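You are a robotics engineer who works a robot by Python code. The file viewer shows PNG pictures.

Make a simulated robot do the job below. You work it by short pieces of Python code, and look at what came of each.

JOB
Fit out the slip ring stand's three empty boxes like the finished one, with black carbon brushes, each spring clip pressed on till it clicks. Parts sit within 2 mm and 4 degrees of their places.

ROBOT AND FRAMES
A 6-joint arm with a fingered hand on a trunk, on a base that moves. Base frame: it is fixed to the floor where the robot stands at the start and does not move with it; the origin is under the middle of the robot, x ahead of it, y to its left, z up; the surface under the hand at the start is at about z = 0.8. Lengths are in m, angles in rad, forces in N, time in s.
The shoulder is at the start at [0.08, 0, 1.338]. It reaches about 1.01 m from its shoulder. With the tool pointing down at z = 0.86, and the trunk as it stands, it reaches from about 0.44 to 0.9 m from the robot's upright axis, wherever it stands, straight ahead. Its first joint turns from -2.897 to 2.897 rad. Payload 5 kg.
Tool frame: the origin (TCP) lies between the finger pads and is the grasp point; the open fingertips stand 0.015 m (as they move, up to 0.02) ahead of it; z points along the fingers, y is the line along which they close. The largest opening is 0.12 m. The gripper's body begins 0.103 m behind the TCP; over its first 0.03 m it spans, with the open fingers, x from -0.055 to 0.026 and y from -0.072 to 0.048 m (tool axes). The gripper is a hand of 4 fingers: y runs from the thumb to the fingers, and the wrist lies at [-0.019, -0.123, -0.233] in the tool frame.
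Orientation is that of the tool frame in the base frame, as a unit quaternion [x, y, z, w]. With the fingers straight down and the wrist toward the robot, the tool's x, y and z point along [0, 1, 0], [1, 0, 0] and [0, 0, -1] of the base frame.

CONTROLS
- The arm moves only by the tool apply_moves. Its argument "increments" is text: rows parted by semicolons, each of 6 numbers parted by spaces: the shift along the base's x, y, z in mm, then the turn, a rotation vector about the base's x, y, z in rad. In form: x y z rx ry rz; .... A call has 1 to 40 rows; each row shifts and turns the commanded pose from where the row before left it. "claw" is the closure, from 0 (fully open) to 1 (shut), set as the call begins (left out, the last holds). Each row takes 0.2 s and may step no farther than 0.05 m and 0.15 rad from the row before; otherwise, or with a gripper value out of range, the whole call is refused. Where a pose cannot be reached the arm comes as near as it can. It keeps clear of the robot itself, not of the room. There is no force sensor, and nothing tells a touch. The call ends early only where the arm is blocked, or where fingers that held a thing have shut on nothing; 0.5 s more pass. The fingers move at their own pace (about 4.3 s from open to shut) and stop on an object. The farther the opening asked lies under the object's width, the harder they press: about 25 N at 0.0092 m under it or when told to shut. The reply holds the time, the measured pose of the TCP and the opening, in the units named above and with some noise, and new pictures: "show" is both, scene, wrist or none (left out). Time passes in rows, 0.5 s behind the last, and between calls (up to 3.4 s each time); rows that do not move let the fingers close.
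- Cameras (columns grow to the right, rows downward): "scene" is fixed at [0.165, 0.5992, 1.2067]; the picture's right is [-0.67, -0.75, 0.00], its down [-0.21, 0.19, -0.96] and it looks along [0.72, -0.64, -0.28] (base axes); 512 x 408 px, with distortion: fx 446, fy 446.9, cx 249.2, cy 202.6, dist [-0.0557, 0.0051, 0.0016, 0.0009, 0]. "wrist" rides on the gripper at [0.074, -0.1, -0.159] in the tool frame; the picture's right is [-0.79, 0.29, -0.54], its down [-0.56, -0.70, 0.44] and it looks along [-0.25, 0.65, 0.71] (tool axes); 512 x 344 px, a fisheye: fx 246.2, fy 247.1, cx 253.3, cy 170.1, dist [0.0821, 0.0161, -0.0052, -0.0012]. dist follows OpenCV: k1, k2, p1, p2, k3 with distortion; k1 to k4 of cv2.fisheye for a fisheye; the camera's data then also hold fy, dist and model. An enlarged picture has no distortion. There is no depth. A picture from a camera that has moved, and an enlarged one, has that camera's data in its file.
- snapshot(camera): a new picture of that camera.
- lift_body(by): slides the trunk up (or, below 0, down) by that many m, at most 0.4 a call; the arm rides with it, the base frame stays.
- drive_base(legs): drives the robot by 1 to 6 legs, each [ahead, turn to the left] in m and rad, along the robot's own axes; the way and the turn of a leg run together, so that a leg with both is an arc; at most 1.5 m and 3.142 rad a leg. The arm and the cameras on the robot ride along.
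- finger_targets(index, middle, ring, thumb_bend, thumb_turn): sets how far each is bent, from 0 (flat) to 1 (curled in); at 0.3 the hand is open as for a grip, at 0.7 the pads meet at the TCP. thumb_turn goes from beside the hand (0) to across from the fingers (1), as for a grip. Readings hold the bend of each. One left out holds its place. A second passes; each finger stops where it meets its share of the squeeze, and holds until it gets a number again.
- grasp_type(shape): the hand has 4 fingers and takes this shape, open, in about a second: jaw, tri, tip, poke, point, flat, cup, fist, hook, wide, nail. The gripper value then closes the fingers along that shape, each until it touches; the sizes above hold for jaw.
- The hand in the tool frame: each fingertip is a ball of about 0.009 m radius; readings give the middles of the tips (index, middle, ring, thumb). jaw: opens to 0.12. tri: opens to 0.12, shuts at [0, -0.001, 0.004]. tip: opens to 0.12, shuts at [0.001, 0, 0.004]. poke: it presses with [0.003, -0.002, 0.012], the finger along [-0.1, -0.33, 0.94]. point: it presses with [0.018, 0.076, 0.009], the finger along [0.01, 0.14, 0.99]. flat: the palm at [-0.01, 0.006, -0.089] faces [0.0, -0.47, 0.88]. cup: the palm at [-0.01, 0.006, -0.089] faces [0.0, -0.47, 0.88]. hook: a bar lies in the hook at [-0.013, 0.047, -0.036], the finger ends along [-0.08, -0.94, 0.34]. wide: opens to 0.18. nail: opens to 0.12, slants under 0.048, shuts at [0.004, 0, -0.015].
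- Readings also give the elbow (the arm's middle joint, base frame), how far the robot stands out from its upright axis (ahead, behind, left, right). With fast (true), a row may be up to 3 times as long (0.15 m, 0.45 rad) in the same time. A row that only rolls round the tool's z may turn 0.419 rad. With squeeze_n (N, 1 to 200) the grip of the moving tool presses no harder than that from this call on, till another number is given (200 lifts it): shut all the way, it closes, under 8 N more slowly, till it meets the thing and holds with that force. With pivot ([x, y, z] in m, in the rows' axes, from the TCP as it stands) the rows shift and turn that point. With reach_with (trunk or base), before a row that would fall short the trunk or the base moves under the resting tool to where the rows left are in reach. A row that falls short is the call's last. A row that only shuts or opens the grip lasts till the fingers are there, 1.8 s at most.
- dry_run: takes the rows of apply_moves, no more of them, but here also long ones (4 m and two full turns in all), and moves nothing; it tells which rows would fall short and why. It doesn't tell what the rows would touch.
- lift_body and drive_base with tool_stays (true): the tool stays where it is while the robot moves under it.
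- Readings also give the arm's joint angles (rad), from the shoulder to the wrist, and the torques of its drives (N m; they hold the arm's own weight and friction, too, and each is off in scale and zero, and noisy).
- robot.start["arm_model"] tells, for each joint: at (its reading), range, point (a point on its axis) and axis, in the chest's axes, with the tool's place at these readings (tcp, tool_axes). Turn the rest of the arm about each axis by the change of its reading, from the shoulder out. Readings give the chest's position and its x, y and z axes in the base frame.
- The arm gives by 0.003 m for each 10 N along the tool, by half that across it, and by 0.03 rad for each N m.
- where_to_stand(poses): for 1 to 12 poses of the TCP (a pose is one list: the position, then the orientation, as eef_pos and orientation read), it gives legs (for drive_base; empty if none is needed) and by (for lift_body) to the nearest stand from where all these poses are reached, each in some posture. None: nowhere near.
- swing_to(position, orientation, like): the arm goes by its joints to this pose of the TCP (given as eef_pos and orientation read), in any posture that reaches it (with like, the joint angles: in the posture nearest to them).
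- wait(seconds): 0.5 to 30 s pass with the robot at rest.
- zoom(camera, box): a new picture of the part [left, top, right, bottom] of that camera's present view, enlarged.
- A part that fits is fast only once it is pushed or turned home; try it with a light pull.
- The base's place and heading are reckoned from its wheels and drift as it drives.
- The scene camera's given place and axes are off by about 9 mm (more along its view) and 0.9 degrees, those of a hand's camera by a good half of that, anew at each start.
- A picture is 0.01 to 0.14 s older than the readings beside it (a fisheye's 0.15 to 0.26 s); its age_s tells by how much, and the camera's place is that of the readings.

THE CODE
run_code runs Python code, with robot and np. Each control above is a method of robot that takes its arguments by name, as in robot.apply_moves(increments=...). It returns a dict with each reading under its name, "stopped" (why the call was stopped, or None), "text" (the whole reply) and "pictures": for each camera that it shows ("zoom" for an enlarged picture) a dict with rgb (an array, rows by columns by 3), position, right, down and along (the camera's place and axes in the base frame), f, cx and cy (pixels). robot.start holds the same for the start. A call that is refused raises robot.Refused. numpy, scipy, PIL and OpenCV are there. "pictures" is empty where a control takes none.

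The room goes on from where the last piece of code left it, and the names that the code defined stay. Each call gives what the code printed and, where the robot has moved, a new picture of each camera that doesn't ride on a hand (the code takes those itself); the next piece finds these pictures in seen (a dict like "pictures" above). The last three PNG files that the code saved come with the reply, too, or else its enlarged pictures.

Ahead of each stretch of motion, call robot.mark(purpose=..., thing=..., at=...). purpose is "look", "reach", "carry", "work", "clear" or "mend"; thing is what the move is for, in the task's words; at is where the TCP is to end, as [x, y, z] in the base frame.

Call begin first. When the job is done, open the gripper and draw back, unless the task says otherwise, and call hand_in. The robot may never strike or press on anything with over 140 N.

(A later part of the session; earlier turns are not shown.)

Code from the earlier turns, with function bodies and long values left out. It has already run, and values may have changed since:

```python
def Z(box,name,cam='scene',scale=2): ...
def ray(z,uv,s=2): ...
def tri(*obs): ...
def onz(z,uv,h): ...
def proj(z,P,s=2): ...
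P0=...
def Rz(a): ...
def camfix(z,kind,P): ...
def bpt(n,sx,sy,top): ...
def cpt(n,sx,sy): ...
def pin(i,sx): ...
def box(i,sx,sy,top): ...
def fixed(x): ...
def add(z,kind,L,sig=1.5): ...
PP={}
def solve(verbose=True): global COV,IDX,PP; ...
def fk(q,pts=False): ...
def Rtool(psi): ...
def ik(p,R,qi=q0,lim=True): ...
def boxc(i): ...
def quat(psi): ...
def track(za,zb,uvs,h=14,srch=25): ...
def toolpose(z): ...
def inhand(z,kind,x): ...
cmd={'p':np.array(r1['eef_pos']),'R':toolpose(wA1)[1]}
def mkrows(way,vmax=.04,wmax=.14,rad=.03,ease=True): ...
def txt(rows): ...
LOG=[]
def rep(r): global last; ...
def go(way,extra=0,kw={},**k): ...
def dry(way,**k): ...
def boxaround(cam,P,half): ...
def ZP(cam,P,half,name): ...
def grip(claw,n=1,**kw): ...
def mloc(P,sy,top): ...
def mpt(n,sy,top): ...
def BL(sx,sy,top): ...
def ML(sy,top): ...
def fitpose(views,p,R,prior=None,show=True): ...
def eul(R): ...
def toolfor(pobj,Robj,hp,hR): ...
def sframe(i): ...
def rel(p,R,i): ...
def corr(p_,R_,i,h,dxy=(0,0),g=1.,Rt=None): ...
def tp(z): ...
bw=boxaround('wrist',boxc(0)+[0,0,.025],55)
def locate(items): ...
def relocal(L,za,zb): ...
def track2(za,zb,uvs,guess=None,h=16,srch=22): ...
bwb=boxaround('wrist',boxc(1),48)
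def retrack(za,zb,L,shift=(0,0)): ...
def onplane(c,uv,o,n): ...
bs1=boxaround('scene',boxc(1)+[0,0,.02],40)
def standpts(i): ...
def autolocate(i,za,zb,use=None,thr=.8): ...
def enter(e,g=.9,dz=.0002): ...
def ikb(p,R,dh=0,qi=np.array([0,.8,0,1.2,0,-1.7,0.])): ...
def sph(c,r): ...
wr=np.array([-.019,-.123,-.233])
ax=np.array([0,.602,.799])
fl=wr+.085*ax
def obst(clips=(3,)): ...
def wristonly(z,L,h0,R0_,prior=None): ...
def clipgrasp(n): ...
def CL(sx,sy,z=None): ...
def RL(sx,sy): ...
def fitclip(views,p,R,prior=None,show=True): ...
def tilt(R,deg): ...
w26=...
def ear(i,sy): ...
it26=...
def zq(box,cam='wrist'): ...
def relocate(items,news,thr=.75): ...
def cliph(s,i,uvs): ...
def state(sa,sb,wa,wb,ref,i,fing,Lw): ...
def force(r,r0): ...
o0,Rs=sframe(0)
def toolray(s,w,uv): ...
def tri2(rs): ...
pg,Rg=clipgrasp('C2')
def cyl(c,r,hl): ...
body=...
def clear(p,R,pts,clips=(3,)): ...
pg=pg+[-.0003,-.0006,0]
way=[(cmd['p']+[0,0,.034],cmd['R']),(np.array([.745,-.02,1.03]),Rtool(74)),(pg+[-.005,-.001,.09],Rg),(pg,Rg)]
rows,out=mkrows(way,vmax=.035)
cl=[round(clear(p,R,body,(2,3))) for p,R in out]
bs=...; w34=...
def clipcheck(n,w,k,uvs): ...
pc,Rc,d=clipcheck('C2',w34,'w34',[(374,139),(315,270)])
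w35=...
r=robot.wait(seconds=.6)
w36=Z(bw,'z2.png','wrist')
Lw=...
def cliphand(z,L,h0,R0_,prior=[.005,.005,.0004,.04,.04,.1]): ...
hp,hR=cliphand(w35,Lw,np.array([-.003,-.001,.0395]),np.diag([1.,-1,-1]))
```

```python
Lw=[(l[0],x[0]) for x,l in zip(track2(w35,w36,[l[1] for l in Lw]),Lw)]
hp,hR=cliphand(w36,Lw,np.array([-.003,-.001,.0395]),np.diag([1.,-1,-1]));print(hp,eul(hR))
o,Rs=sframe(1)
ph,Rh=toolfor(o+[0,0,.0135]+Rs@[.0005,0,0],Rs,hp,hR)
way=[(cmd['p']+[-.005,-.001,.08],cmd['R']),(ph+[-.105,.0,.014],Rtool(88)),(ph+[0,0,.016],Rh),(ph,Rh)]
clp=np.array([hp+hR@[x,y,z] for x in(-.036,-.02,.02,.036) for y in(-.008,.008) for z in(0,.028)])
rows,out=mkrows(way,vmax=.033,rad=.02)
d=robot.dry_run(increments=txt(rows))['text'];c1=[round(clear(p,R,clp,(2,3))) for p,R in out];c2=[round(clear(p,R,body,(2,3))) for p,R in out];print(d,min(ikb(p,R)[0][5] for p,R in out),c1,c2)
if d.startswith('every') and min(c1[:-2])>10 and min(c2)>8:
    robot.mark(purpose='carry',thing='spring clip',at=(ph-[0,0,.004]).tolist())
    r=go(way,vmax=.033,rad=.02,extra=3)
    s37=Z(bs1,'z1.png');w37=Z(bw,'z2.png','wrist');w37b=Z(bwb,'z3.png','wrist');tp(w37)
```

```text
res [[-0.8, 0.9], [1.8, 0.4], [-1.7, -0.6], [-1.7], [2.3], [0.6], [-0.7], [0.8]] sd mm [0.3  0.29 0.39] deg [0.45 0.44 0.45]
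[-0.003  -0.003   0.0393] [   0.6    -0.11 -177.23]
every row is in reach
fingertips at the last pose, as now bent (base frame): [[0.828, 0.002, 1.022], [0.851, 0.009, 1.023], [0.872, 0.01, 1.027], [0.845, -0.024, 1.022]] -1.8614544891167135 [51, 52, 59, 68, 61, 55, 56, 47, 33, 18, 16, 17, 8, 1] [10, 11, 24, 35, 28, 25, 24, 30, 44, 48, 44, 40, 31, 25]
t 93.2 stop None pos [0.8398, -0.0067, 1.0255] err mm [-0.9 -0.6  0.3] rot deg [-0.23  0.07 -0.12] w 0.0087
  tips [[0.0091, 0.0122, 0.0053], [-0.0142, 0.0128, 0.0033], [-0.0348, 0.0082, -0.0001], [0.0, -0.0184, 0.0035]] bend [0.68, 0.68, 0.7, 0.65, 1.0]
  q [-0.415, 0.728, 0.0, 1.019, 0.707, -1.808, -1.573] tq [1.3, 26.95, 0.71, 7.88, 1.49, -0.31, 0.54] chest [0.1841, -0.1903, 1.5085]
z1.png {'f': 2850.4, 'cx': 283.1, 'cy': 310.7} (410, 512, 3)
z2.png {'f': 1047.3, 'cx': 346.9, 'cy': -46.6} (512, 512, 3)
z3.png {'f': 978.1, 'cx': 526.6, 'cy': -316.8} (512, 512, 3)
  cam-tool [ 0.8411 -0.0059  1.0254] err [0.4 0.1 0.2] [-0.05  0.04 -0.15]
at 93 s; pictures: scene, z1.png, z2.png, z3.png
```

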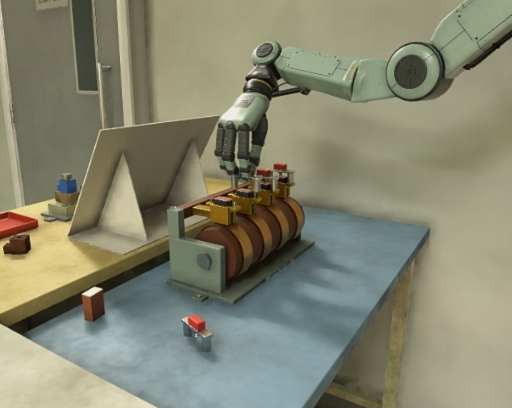

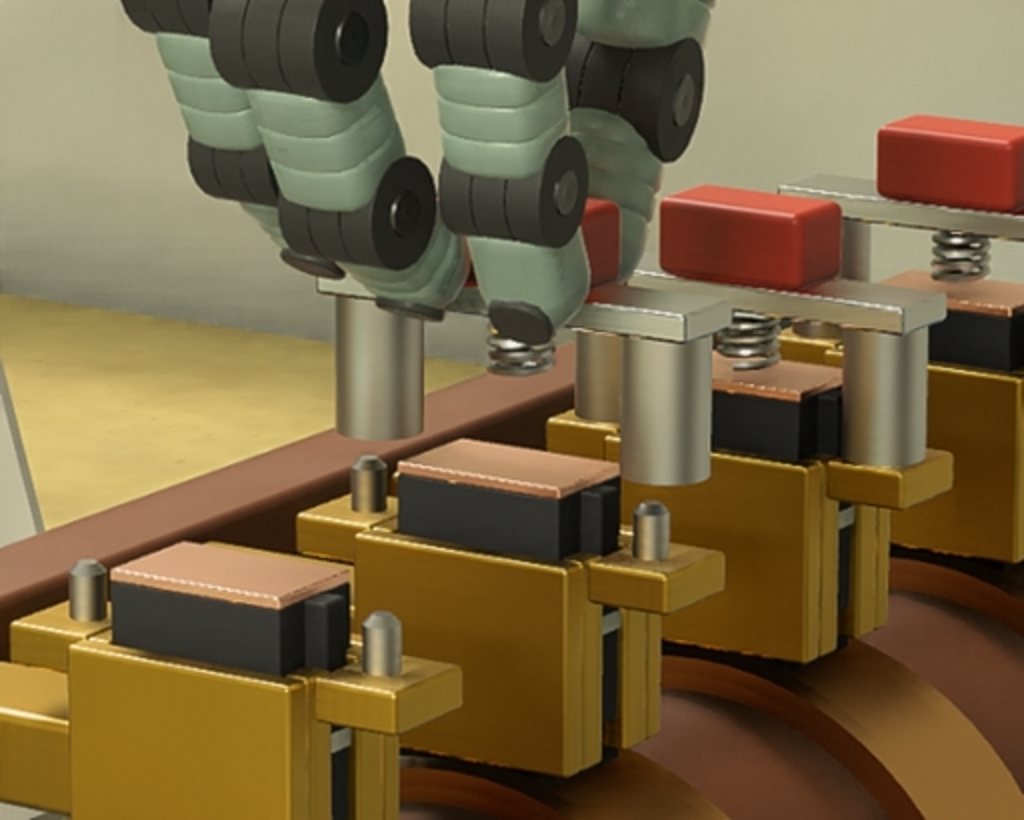

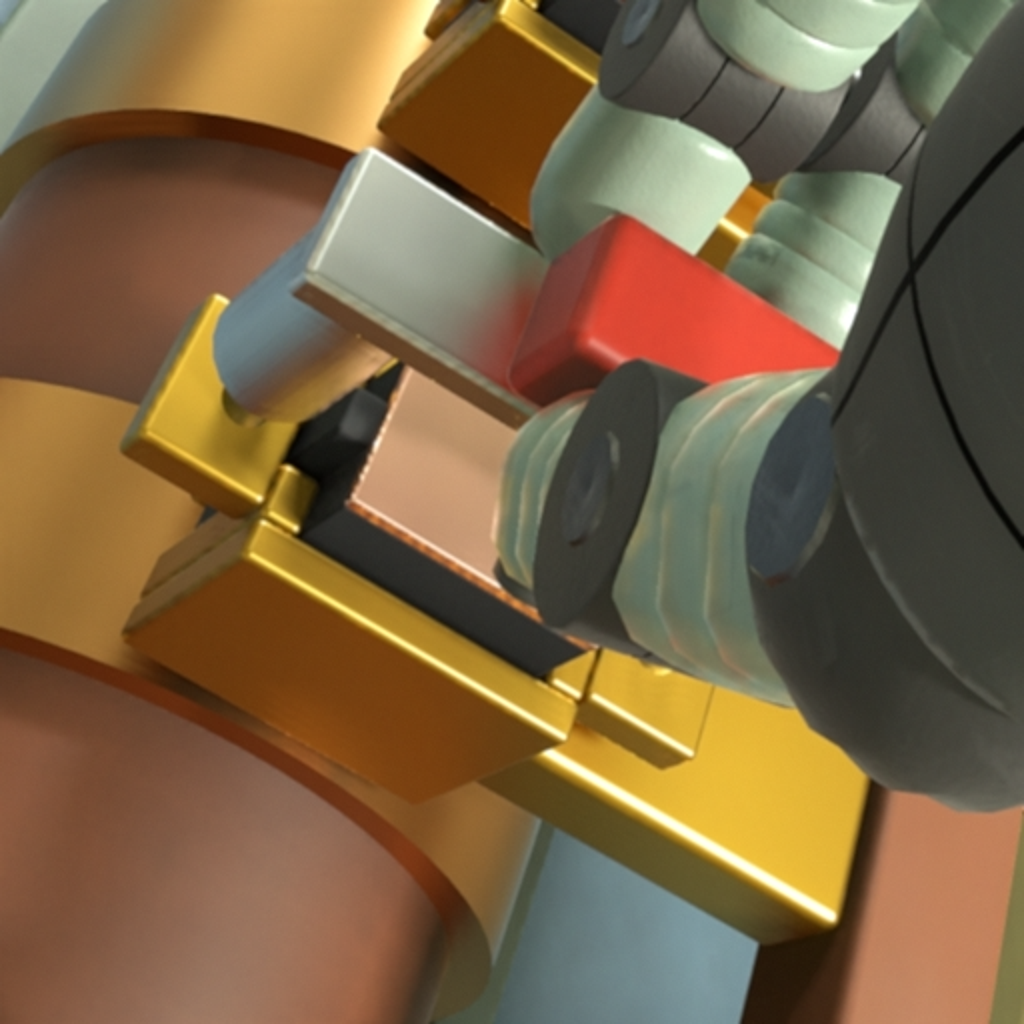

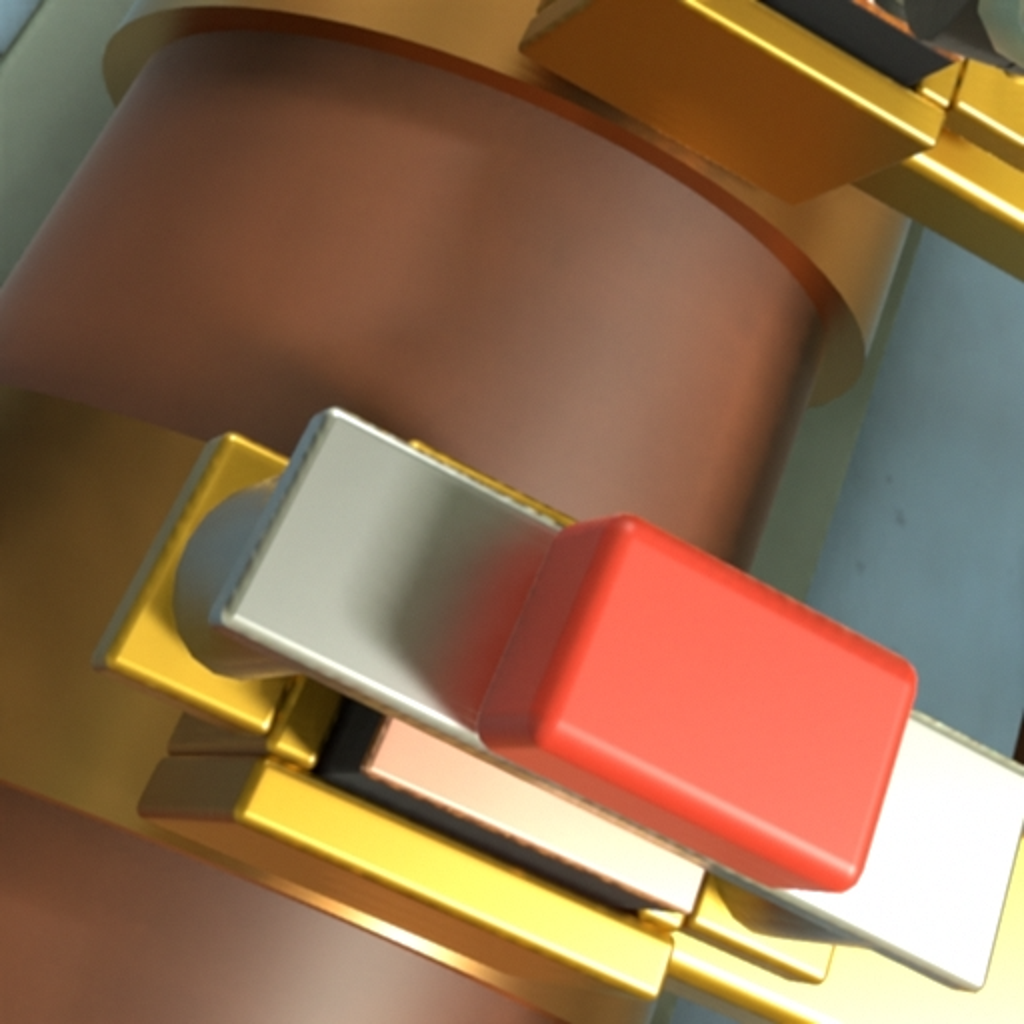

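```python
def itfor(i):
    F=([box(i,1,1,1),box(i,-1,1,1),box(i,1,1,0),box(i,-1,1,0),box(i-1,1,1,0),ear(i,-1),ear(i,1)],[box(i+1,1,1,1),box(i+1,-1,1,1)])
    return [(z,[(f,l[1],l[2]) for j,(f,l) in enumerate(zip(Fk,L)) if not(i==0 and len(L)==7 and j==4)]) for (z,L),Fk in zip(it26,F)]
it37=relocate(itfor(1),(w37,w37b))
Ls=[(CL(-1,-1,.024),(317,292)),(CL(1,-1),(685,314)),(CL(1,-1,.024),(685,342)),(CL(1,1),(732,301)),(('cyl',1),(622,410)),(('cyl',1),(711,410)),(('rim',1),(665,486)),(('cyl',-1),(336,380)),(('cyl',-1),(423,380)),(('rim',-1),(380,441))]
Lw=[(CL(1,-1),(370,145)),(CL(1,1),(306,272)),(RL(1,-1),(622,212)),((RL(1,-1),RL(-1,-1)),(838,352)),((CL(1,-1),CL(-1,-1)),(549,261)),(('rim',1),(213,345)),(('rim',1),(238,400)),(('rim',1),(288,423))]
print([(x[0]).round(1) for x in track2(w26,w37,[(375,149),(323,280),(634,204)])])
p_,R_=fitclip([(camfix(s37,'s',PP),Ls,1.5),(camfix(w37,'t',PP),Lw,2)],boxc(1)+[0,0,.013],Rs);rel(p_,R_,1)
```

```text
view [-1.7 -0.5 -0.3 -0.6  0.6  0.2] [[-4.0, -0.1], [1.7, -1.4], [-1.7, 1.5], [1.1, -0.3], [-2.5, 1.7], [0.9, -0.8], [1.8, 0.2], [-0.8, 1.5], [-0.9, -1.4]]
[array([371.8, 147.8]), array([307.2, 274.2]), array([624.2, 212.9])]
 res [[0.7, 0.7], [-0.5, 2.3], [-1.0, 0.7], [-1.2, -0.7], [-1.7], [-1.9], [3.2], [-1.6], [-1.3], [1.8], [-0.9, 1.0], [1.5, 1.6], [-1.3, 0.0], [-0.3], [1.1], [-2.0], [-0.4], [3.3]] sd mm [0.14 0.2  0.11] deg [0.36 0.21 0.23]
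  rel mm [ 2.38  0.13 14.16] ypr [ 0.83 -0.14 -0.96]
at 93 s; pictures: none, as the robot has not moved
```

```python
r=go([corr(p_,R_,1,.0102,g=0)],vmax=.006,extra=2)
s38=Z(bs1,'z1.png');w38=Z(bw,'z2.png','wrist');w38b=zq(bwb);tp(w38)
it38=relocate(itfor(1),(w38,w38b))
print([(x[0]-l[1]).round(1) for x,l in zip(track2(w37,w38,[l[1] for l in Lw[:3]]),Lw)])
U=[(330,290),(685,328)];t=track2(s37,s38,U,[np.array(u)+[-13,22] for u in U]);sh=[x[0]-u for x,u in zip(t,U)];print(sh)
p_,R_=fitclip([(camfix(s38,'s',PP),[(m,np.array(u)+np.mean(sh,0)) for m,u in Ls],1.5),(camfix(w38,'t',PP),Lw,2)],boxc(1)+[0,0,.013],Rs);rel(p_,R_,1)
```

```text
t 93.9 stop None pos [0.8409, -0.0062, 1.0215] err mm [-2.1 -0.9  0.3] rot deg [-0.23  0.07 -0.12] w 0.0087
  tips [[0.0091, 0.0122, 0.0053], [-0.0142, 0.0128, 0.0033], [-0.0348, 0.0082, -0.0001], [0.0, -0.0184, 0.0035]] bend [0.68, 0.68, 0.7, 0.65, 1.0]
  q [-0.417, 0.737, 0.0, 0.995, 0.703, -1.794, -1.583] tq [1.69, 26.95, 0.84, 8.12, 1.48, -0.39, 0.47] chest [0.1839, -0.1903, 1.5085]
z1.png {'f': 2850.4, 'cx': 283.1, 'cy': 310.7} (410, 512, 3)
z2.png {'f': 1047.3, 'cx': 346.9, 'cy': -46.6} (512, 512, 3)
  cam-tool [ 0.8417 -0.0052  1.0214] err [-1.2  0.1  0.2] [-0.14  0.11 -0.04]
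 view [-0.2 -0.3 -0.4 -0.4 -0.1 -0.6] [[-3.4, -0.3], [2.3, -1.0], [-0.6, 0.6], [1.1, -0.0], [-1.6, 2.7], [0.1, -1.3], [2.2, 0.9], [-1.2, 0.7], [-1.4, -1.1]]
[array([-0.3, -0.8]), array([ 0.1, -0.2]), array([0., 0.])]
[array([-12.1892,  19.2667]), array([-12.7856,  19.4581])]
 res [[1.3, 0.9], [-0.5, 2.5], [-0.9, 0.9], [-1.4, -0.5], [-1.6], [-1.8], [3.4], [-1.2], [-1.6], [1.9], [-0.9, 1.1], [1.3, 2.5], [-0.7, 0.3], [0.3], [1.5], [-1.9], [-0.2], [3.4]] sd mm [0.15 0.2  0.12] deg [0.36 0.21 0.24]
  rel mm [-0.05  0.12 10.51] ypr [ 1.04 -0.2  -1.14]
at 94 s; pictures: scene, z1.png, z2.png
```

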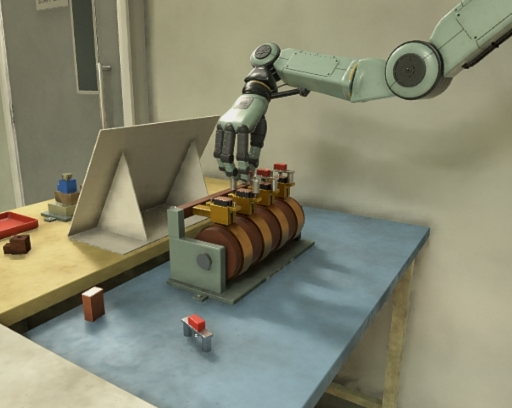

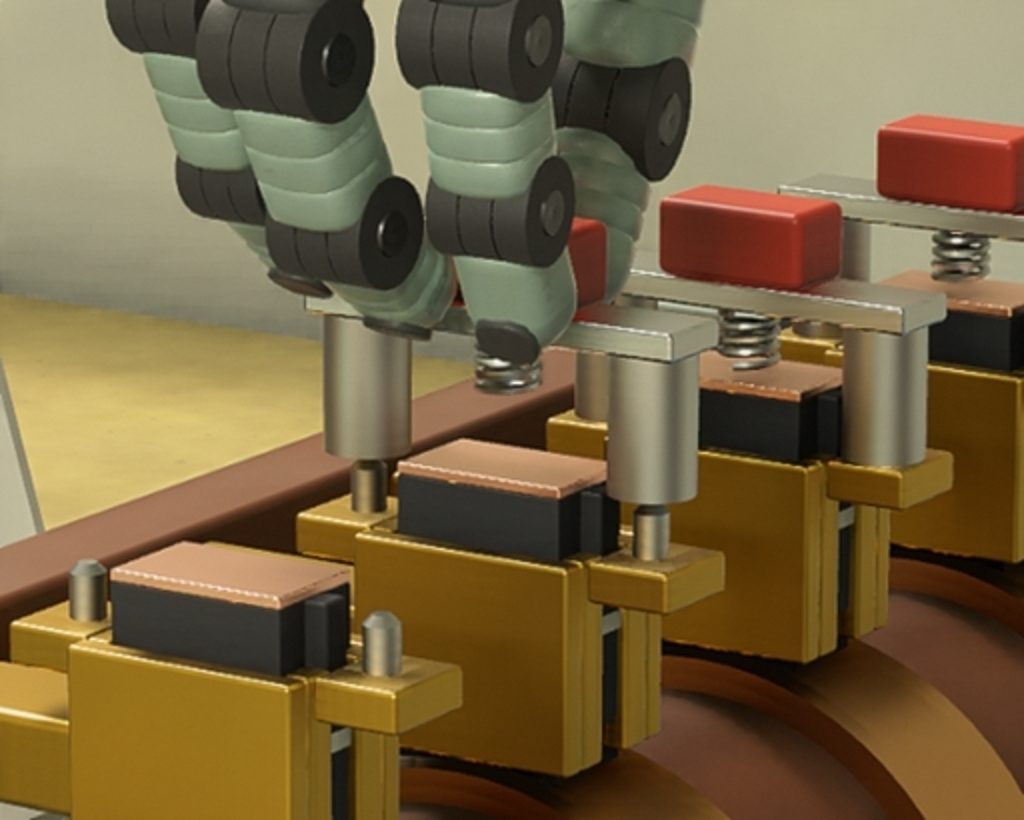

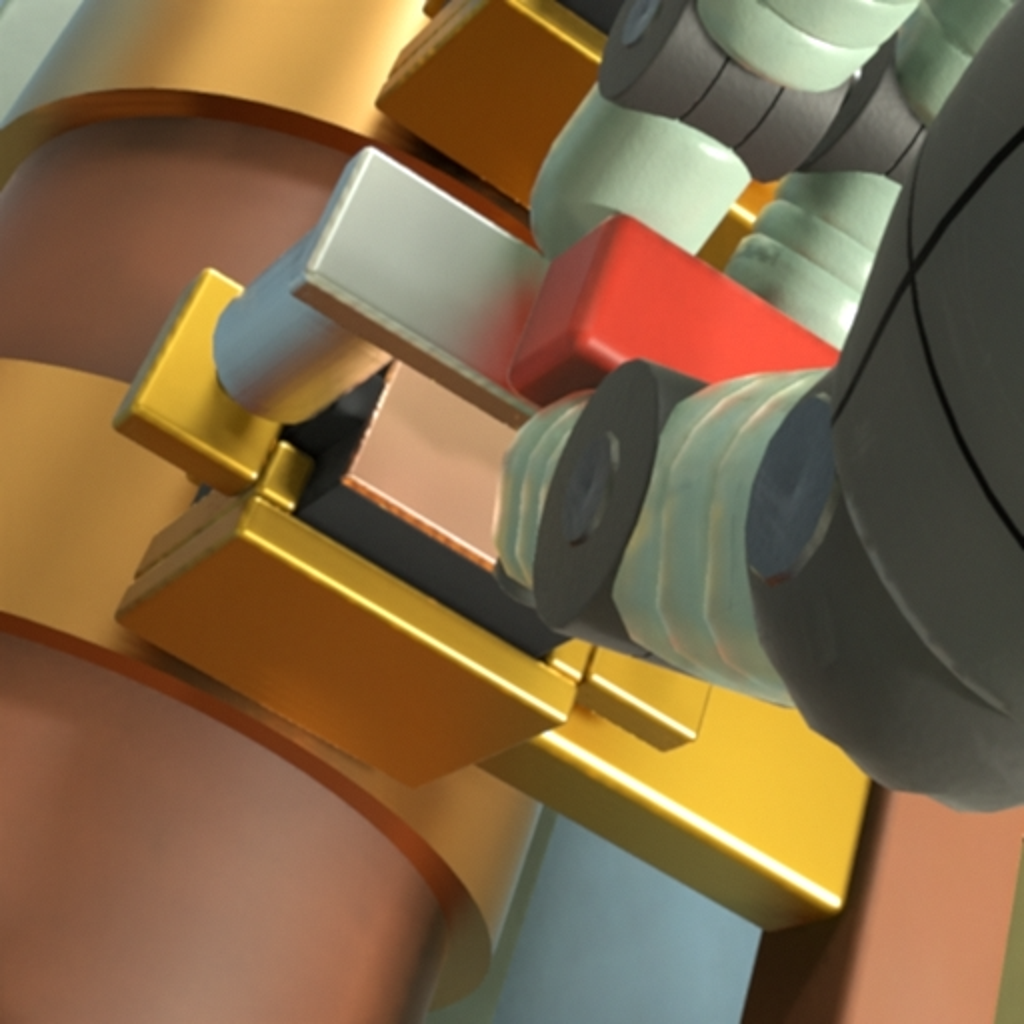

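```python
tq0=np.mean([l[2]['joint torques'] for l in LOG[-2:]],0)
robot.mark(purpose='work',thing='spring clip',at=(cmd['p']-[0,0,.01]).tolist())
r=go([(cmd['p']+[0,0,-.008],cmd['R'])],vmax=.003);F=force(r,tq0);print(F)
if F[2]<5:
    r=go([(cmd['p']+[0,0,-.0105],cmd['R'])],vmax=.003,extra=1);print(force(r,tq0))
s39=Z(bs1,'z1.png');w39=Z(bw,'z2.png','wrist');tp(w39)
U=[(318,309),(672,347)];t=track2(s38,s39,U,[np.array(u)+[0,56] for u in U]);sh=[x[0]-u for x,u in zip(t,U)];print(sh,[x[1] for x in t])
ref=[np.array([304.8,311.3-26])+sh[0],np.array([672.2,333.5])+sh[1]];print(cliph(s39,1,ref))
```

```text
t 94.8 stop None pos [0.8423, -0.0047, 1.0161] err mm [-0.7  0.6  2.9] rot deg [-0.23  0.07 -0.12] w 0.0087
  tips [[0.0091, 0.0122, 0.0053], [-0.0142, 0.0128, 0.0033], [-0.0347, 0.0088, -0.0002], [0.0, -0.0184, 0.0035]] bend [0.68, 0.68, 0.7, 0.65, 1.0]
  q [-0.417, 0.738, 0.0, 0.97, 0.702, -1.778, -1.595] tq [2.06, 27.38, 0.79, 8.23, 1.28, -0.17, 0.42] chest [0.1837, -0.1902, 1.5085]
[-1.   0.7  0. ]
t 96.2 stop None pos [0.8414, -0.0053, 1.0097] err mm [-1.6  0.   7. ] rot deg [ 0.18 -0.34  0.34] w 0.0094
  tips [[0.0069, 0.0115, 0.004], [-0.0142, 0.0114, 0.0044], [-0.0359, 0.0086, -0.0002], [-0.0003, -0.0167, 0.0028]] bend [0.68, 0.68, 0.7, 0.65, 1.0]
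  q [-0.417, 0.737, 0.0, 0.955, 0.7, -1.765, -1.614] tq [4.36, 21.96, 0.78, 4.91, -0.67, 0.79, 0.08] chest [0.1809, -0.1901, 1.5088]
[-4.5  2.7 11.7]
z1.png {'f': 2850.4, 'cx': 283.1, 'cy': 310.7} (410, 512, 3)
z2.png {'f': 1047.3, 'cx': 346.9, 'cy': -46.6} (512, 512, 3)
  cam-tool [ 0.8413 -0.0061  1.011 ] err [-1.6 -0.8  8.3] [ 0.04 -0.24  0.26]
[array([ 0.4936, 64.2004]), array([-2.0969, 64.0448])] [0.6738289594650269, 0.8815580606460571]
[array([-35.71,  -0.3 ]), array([36.04,  0.85])]
at 96 s; pictures: scene, z1.png, z2.png
```

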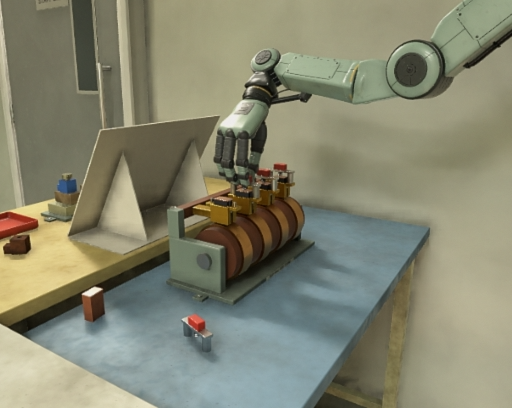

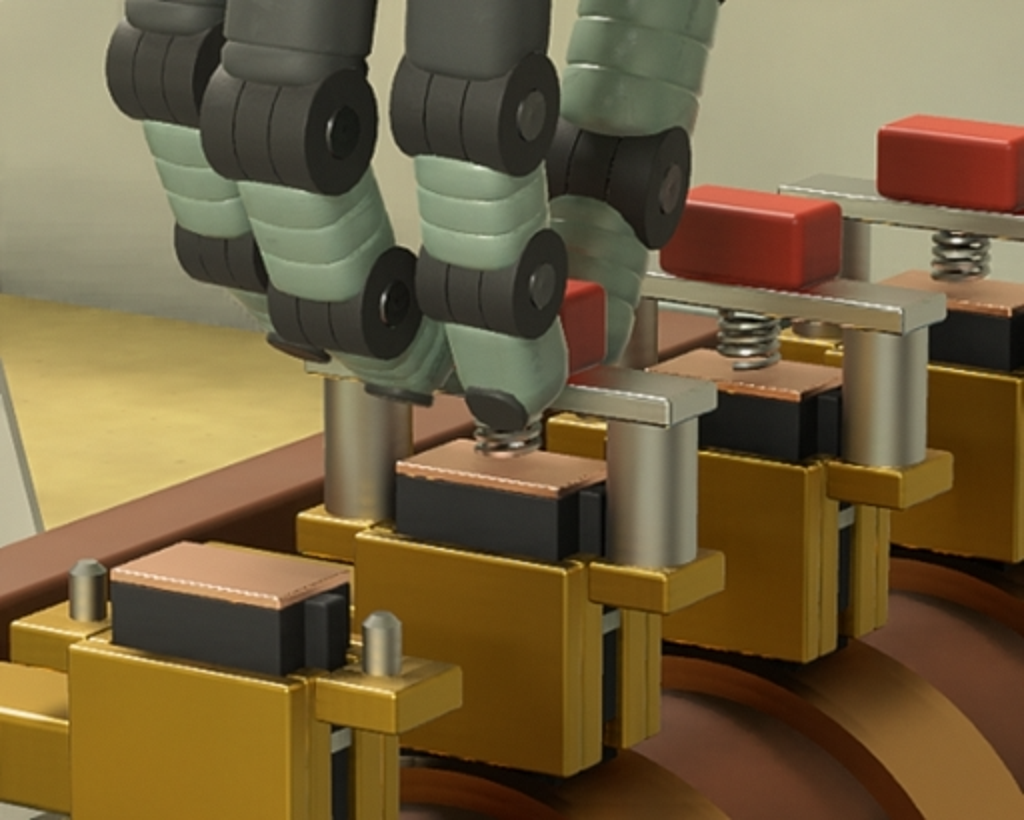

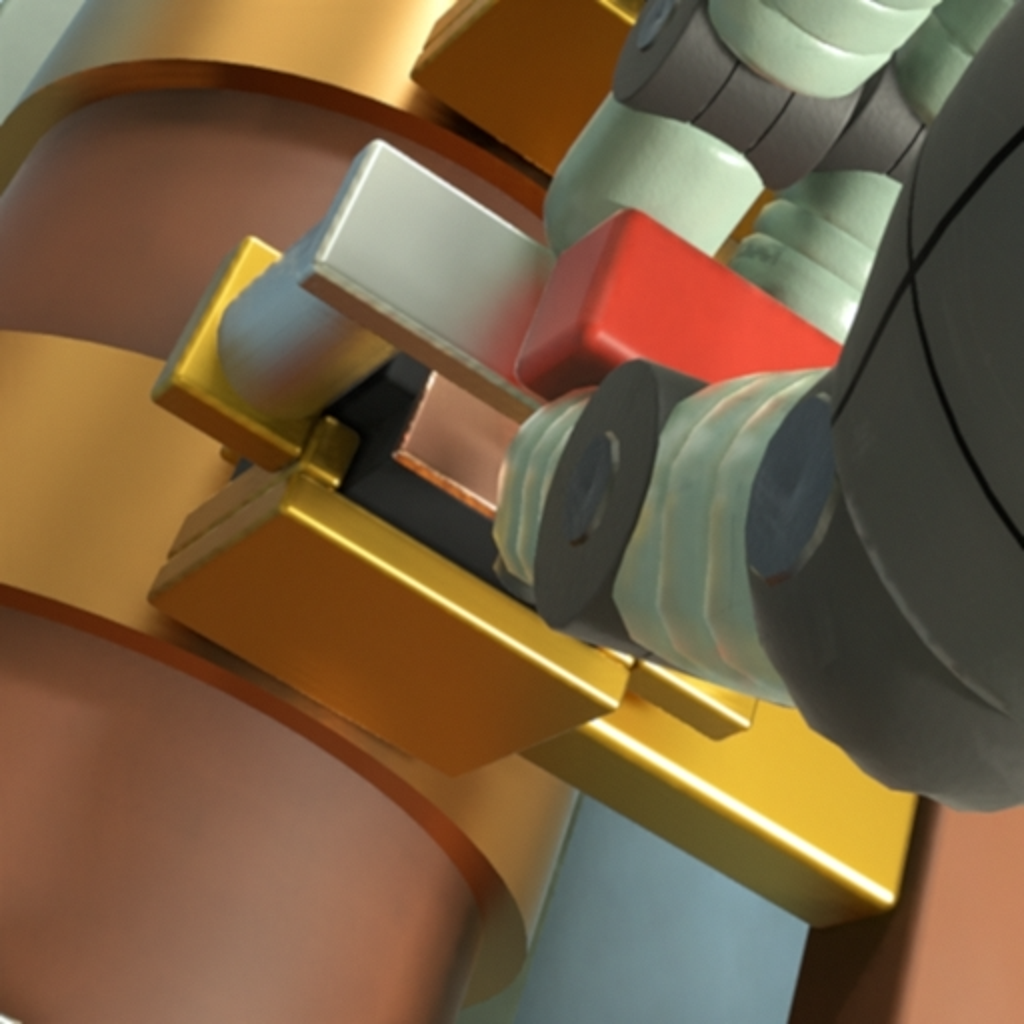

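```python
robot.mark(purpose='work',thing='spring clip',at=(cmd['p']+[0,0,.0112]).tolist())
r=go([(cmd['p']+[0,0,.0112],cmd['R'])],vmax=.004,extra=1);print(force(r,tq0))
s40=Z(bs1,'z1.png');w40=Z(bw,'z2.png','wrist');tp(w40)
ref=[(305,349),(670,397.5)];state(s39,s40,w39,w40,ref,1,[(540,285),(398,303),(497,408)],[(0,(379,138)),(0,(315,263)),(0,(634,207))])
U=[(330,510),(690,555),(700,400)];print([(x[0]-u).round(1) for x,u in zip(track2(s39,s40,U),U)])
```

```text
t 97.4 stop None pos [0.8396, -0.0055, 1.011] err mm [-3.4 -0.2 -2.9] rot deg [-0.14  0.31  0.24] w 0.0096
  tips [[0.0069, 0.0115, 0.004], [-0.0146, 0.0131, 0.004], [-0.0359, 0.0086, -0.0002], [-0.0003, -0.0167, 0.0028]] bend [0.67, 0.68, 0.7, 0.65, 1.0]
  q [-0.417, 0.737, 0.0, 0.963, 0.7, -1.777, -1.606] tq [4.55, 33.35, 0.75, 9.93, 1.3, 0.37, 0.32] chest [0.182, -0.1898, 1.5086]
[-4.6  3.5 -5.9]
z1.png {'f': 2850.4, 'cx': 283.1, 'cy': 310.7} (410, 512, 3)
z2.png {'f': 1047.3, 'cx': 346.9, 'cy': -46.6} (512, 512, 3)
  cam-tool [ 0.8387 -0.0052  1.01  ] err [-4.2  0.1 -3.9] [-0.17  0.38  0.27]
  plate shift [[-7.3, -5.9], [0.0, -0.1]] [0.94, 0.98] h [array([-37.25,   0.62]), array([36.03,  0.87])]
  finger shift [[-0.7, -7.2], [-0.2, -6.3], [-4.5, -11.3]] in hand [[-3.0, 3.9], [-3.2, 3.4], [-5.6, 2.1]]
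[array([-0., -0.]), array([-0. , -0.1]), array([-0.1,  0. ])]
at 97 s; pictures: scene, z1.png, z2.png
```

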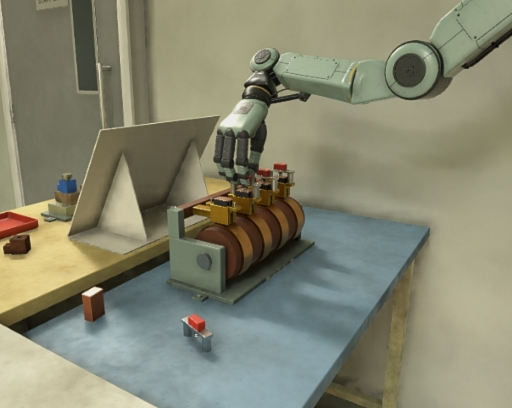

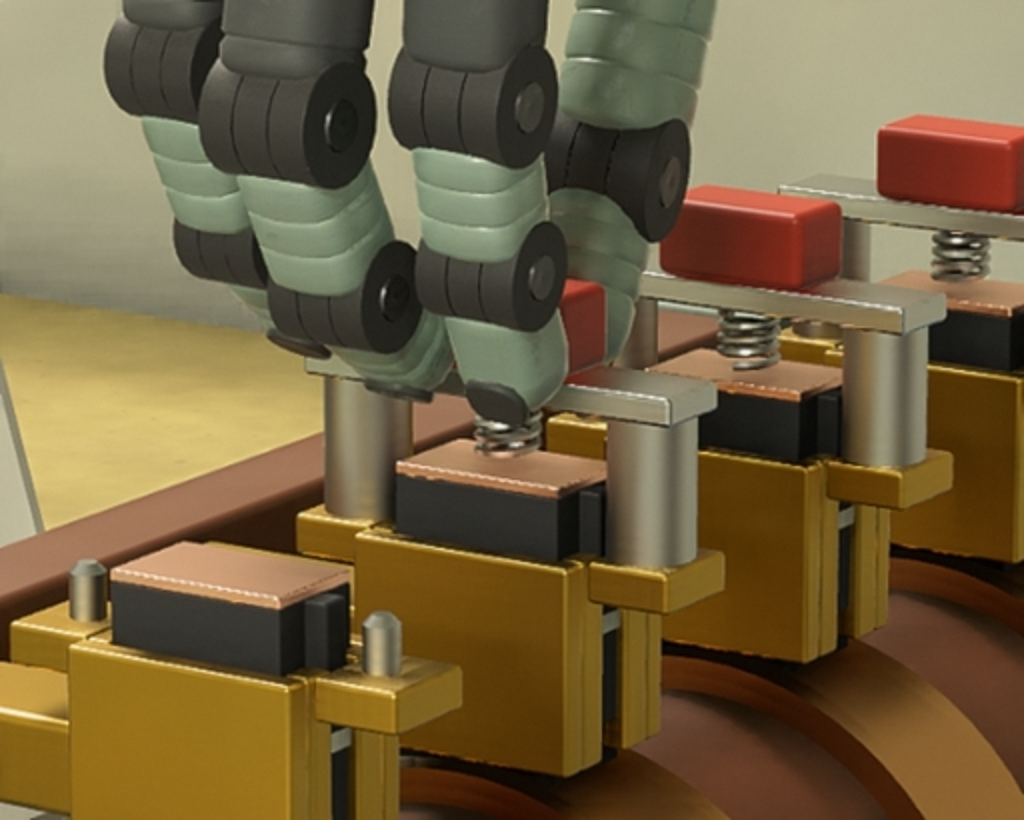

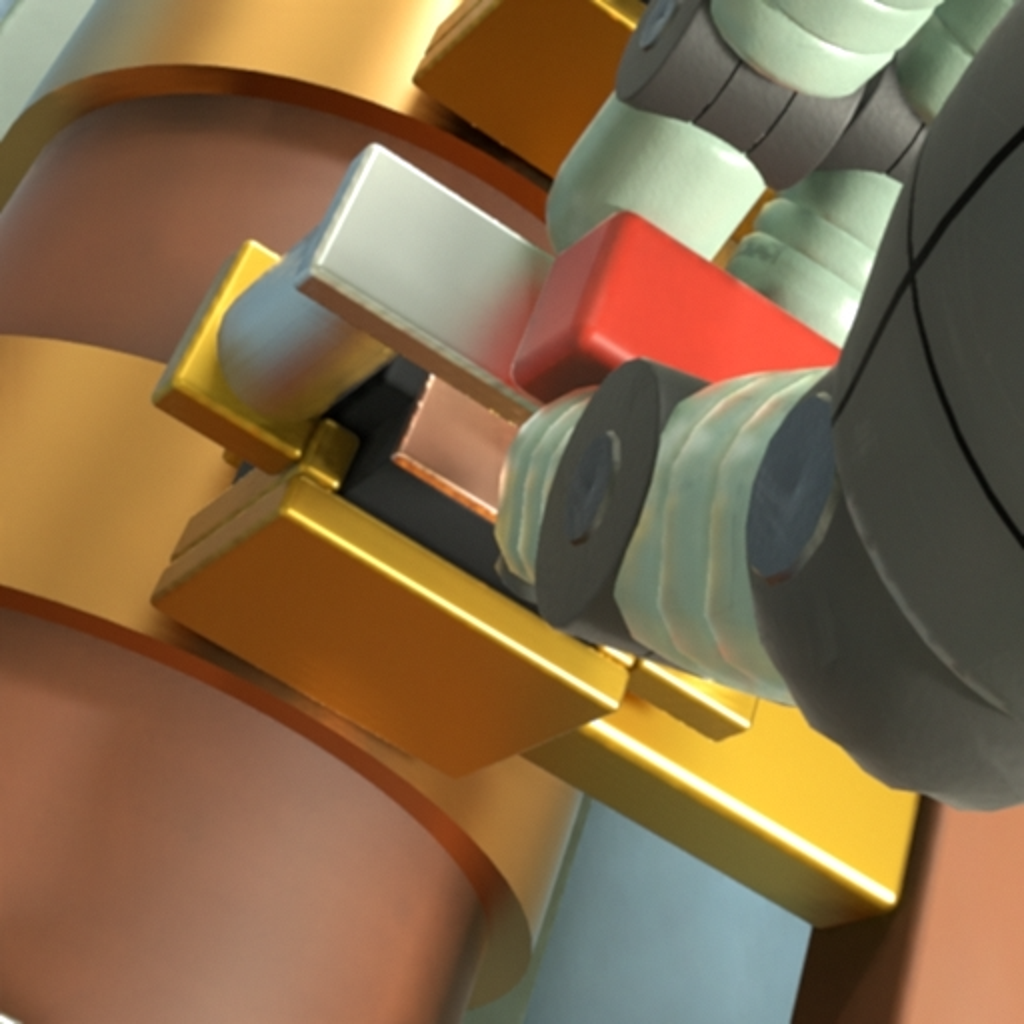

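```python
robot.mark(purpose='clear',thing='spring clip',at=(cmd['p']+[0,0,.03]).tolist())
r=grip(0.72)
pg,Rg=clipgrasp('C1');pg=pg+[.0003,-.0005,0]
way=[(cmd['p']+[0,0,.036],cmd['R']),(np.array([.765,.09,1.03]),Rtool(96)),(pg+[0,0,.07],Rg),(pg,Rg)]
rows,out=mkrows(way,vmax=.035);d=robot.dry_run(increments=txt(rows))['text'];cl=[round(clear(p,R,body,(1,2,3))) for p,R in out];print(d,min(ikb(p,R)[0][5] for p,R in out),cl)
if d.startswith('every') and min(cl[2:])>=8 and r['width']>.028:
    robot.mark(purpose='reach',thing='spring clip',at=pg.tolist())
    r=go(way,vmax=.035,extra=1)
    bs=boxaround('scene',np.r_[PP['C1'][:2],.835],46)
    s41=Z(bs,'z1.png');w41=Z(bw,'z2.png','wrist');tp(w41)
```

```text
t 98.8 stop None pos [0.8426, -0.0072, 1.0158] err mm [-0.4 -1.9  1.9] rot deg [ 0.04 -0.13  0.12] w 0.0349
  tips [[0.0083, 0.027, 0.004], [-0.0139, 0.0256, 0.004], [-0.0355, 0.0263, -0.0001], [0.0005, -0.0273, 0.0032]] bend [0.58, 0.59, 0.59, 0.59, 1.0]
  q [-0.414, 0.738, 0.0, 0.97, 0.702, -1.777, -1.602] tq [1.49, 26.58, 0.55, 7.22, 1.45, -0.37, 0.45] chest [0.1836, -0.1907, 1.5078]
every row is in reach
fingertips at the last pose, as now bent (base frame): [[0.677, 0.269, 0.836], [0.699, 0.266, 0.836], [0.72, 0.264, 0.84], [0.68, 0.214, 0.837]] -1.8401706399235895 [6, 6, 17, 13, 25, 34, 29, 28, 46, 68, 77, 94, 107, 91, 76, 74]
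t 102.5 stop None pos [0.6816, 0.2416, 0.8399] err mm [-1.7 -0.7  1.1] rot deg [0.   0.   0.06] w 0.035
  tips [[0.009, 0.0257, 0.0039], [-0.0139, 0.0256, 0.004], [-0.0355, 0.0263, -0.0001], [0.0005, -0.0273, 0.0032]] bend [0.59, 0.59, 0.59, 0.59, 1.0]
  q [-0.939, 0.454, 0.0, 0.974, 0.546, -1.03, -1.025] tq [1.68, 22.59, 0.86, 7.91, 1.18, 0.47, 0.43] chest [0.1836, -0.1908, 1.5078]
z1.png {'f': 2435.4, 'cx': 543.6, 'cy': -449.6} (410, 512, 3)
z2.png {'f': 1047.3, 'cx': 346.9, 'cy': -46.6} (512, 512, 3)
  cam-tool [0.6829 0.242  0.8396] err [-0.4 -0.3  0.8] [0.04 0.09 0.04]
at 102 s; pictures: scene, z1.png, z2.png
```

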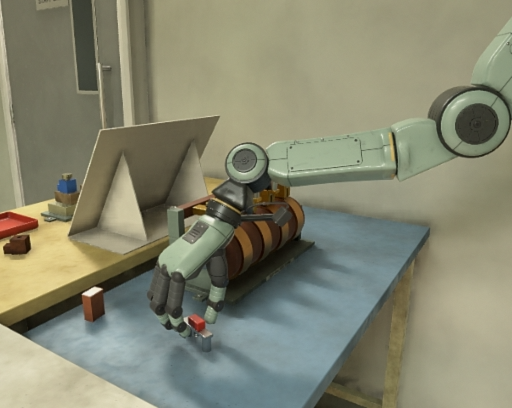

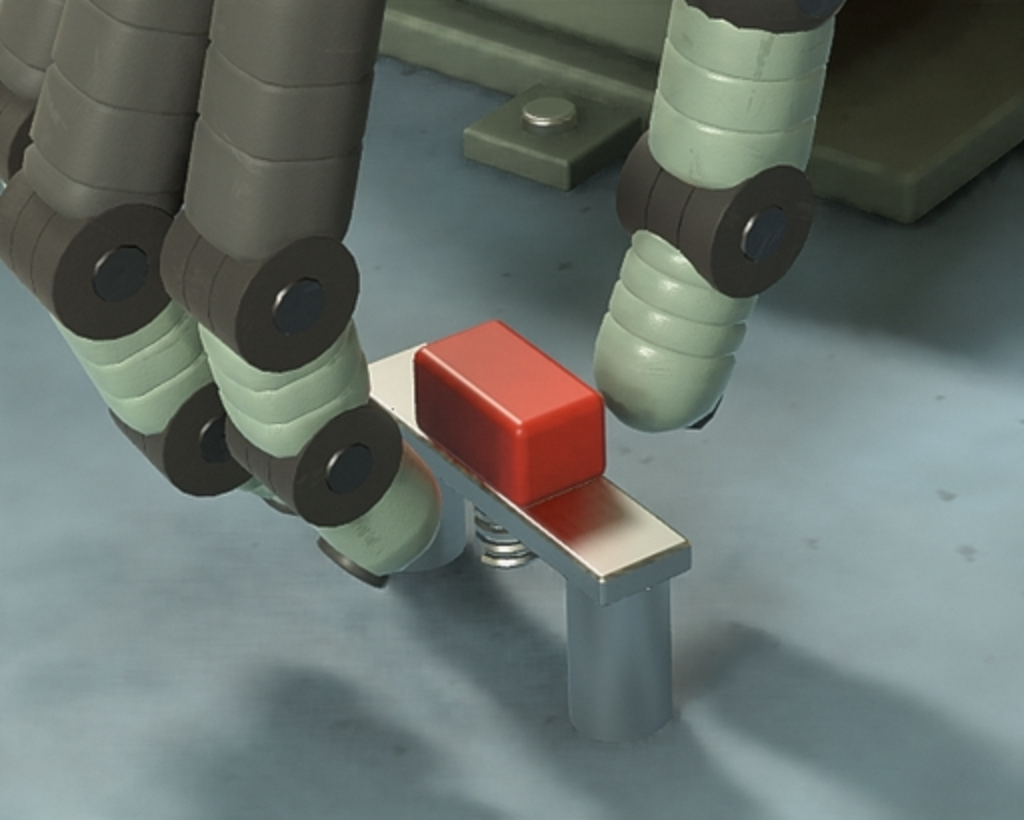

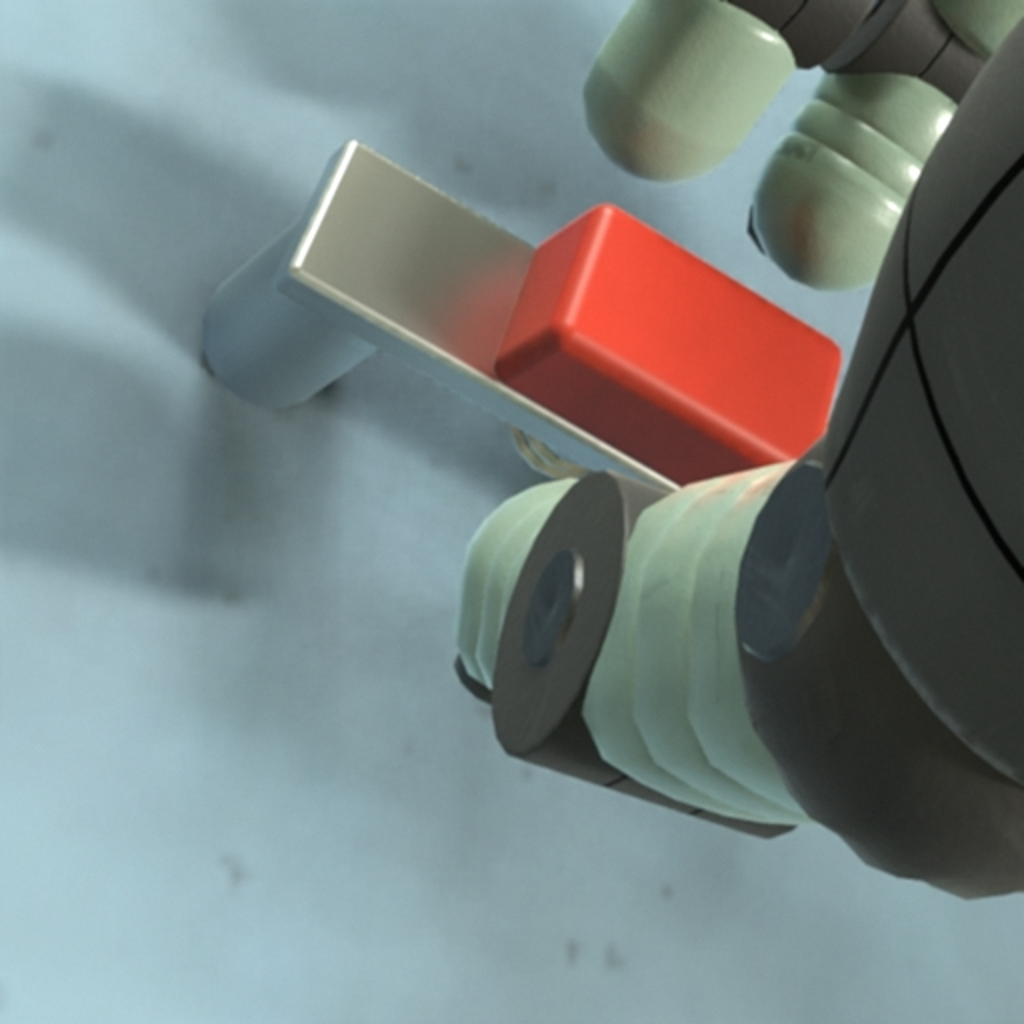

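```python
pc,Rc,d=clipcheck('C1',w41,'w41',[(356,137),(294,267)])
if np.abs(d).max()<.003:
    d[:2]*=np.abs(d[:2])>.001
    r=robot.apply_moves(increments=txt([np.r_[1000*d,0,0,0]]+[np.zeros(6)]*6),claw=1.0,squeeze_n=18);cmd['p']=cmd['p']+d;rep(r)
    s42=Z(bs,'z1.png');w42=Z(bw,'z2.png','wrist');tp(w42)
```

```text
[ 0.0006 -0.0009 -0.0003 -0.0012 -0.0005 -0.0004]
[-0.0018 -0.0006  0.0403] [  -1.96   -0.09 -179.97]
[-0.0012  0.0007 -0.0005]
t 104.3 stop None pos [0.6811, 0.2412, 0.8397] err mm [-1.  -1.1  1.4] rot deg [0.   0.   0.06] w 0.0127
  tips [[0.0078, 0.0155, 0.005], [-0.015, 0.0156, 0.0041], [-0.0357, 0.0094, -0.0007], [0.0012, -0.0143, 0.0026]] bend [0.66, 0.66, 0.7, 0.66, 1.0]
  q [-0.939, 0.45, 0.0, 0.977, 0.546, -1.03, -1.025] tq [1.57, 21.78, 0.62, 8.36, 1.03, 0.26, 0.45] chest [0.1834, -0.1907, 1.5078]
z1.png {'f': 2435.4, 'cx': 543.6, 'cy': -449.6} (410, 512, 3)
z2.png {'f': 1047.3, 'cx': 346.9, 'cy': -46.6} (512, 512, 3)
  cam-tool [0.6826 0.2404 0.8393] err [ 0.5 -1.9  0.9] [-0.06 -0.04 -0.05]
at 104 s; pictures: scene, z1.png, z2.png
```

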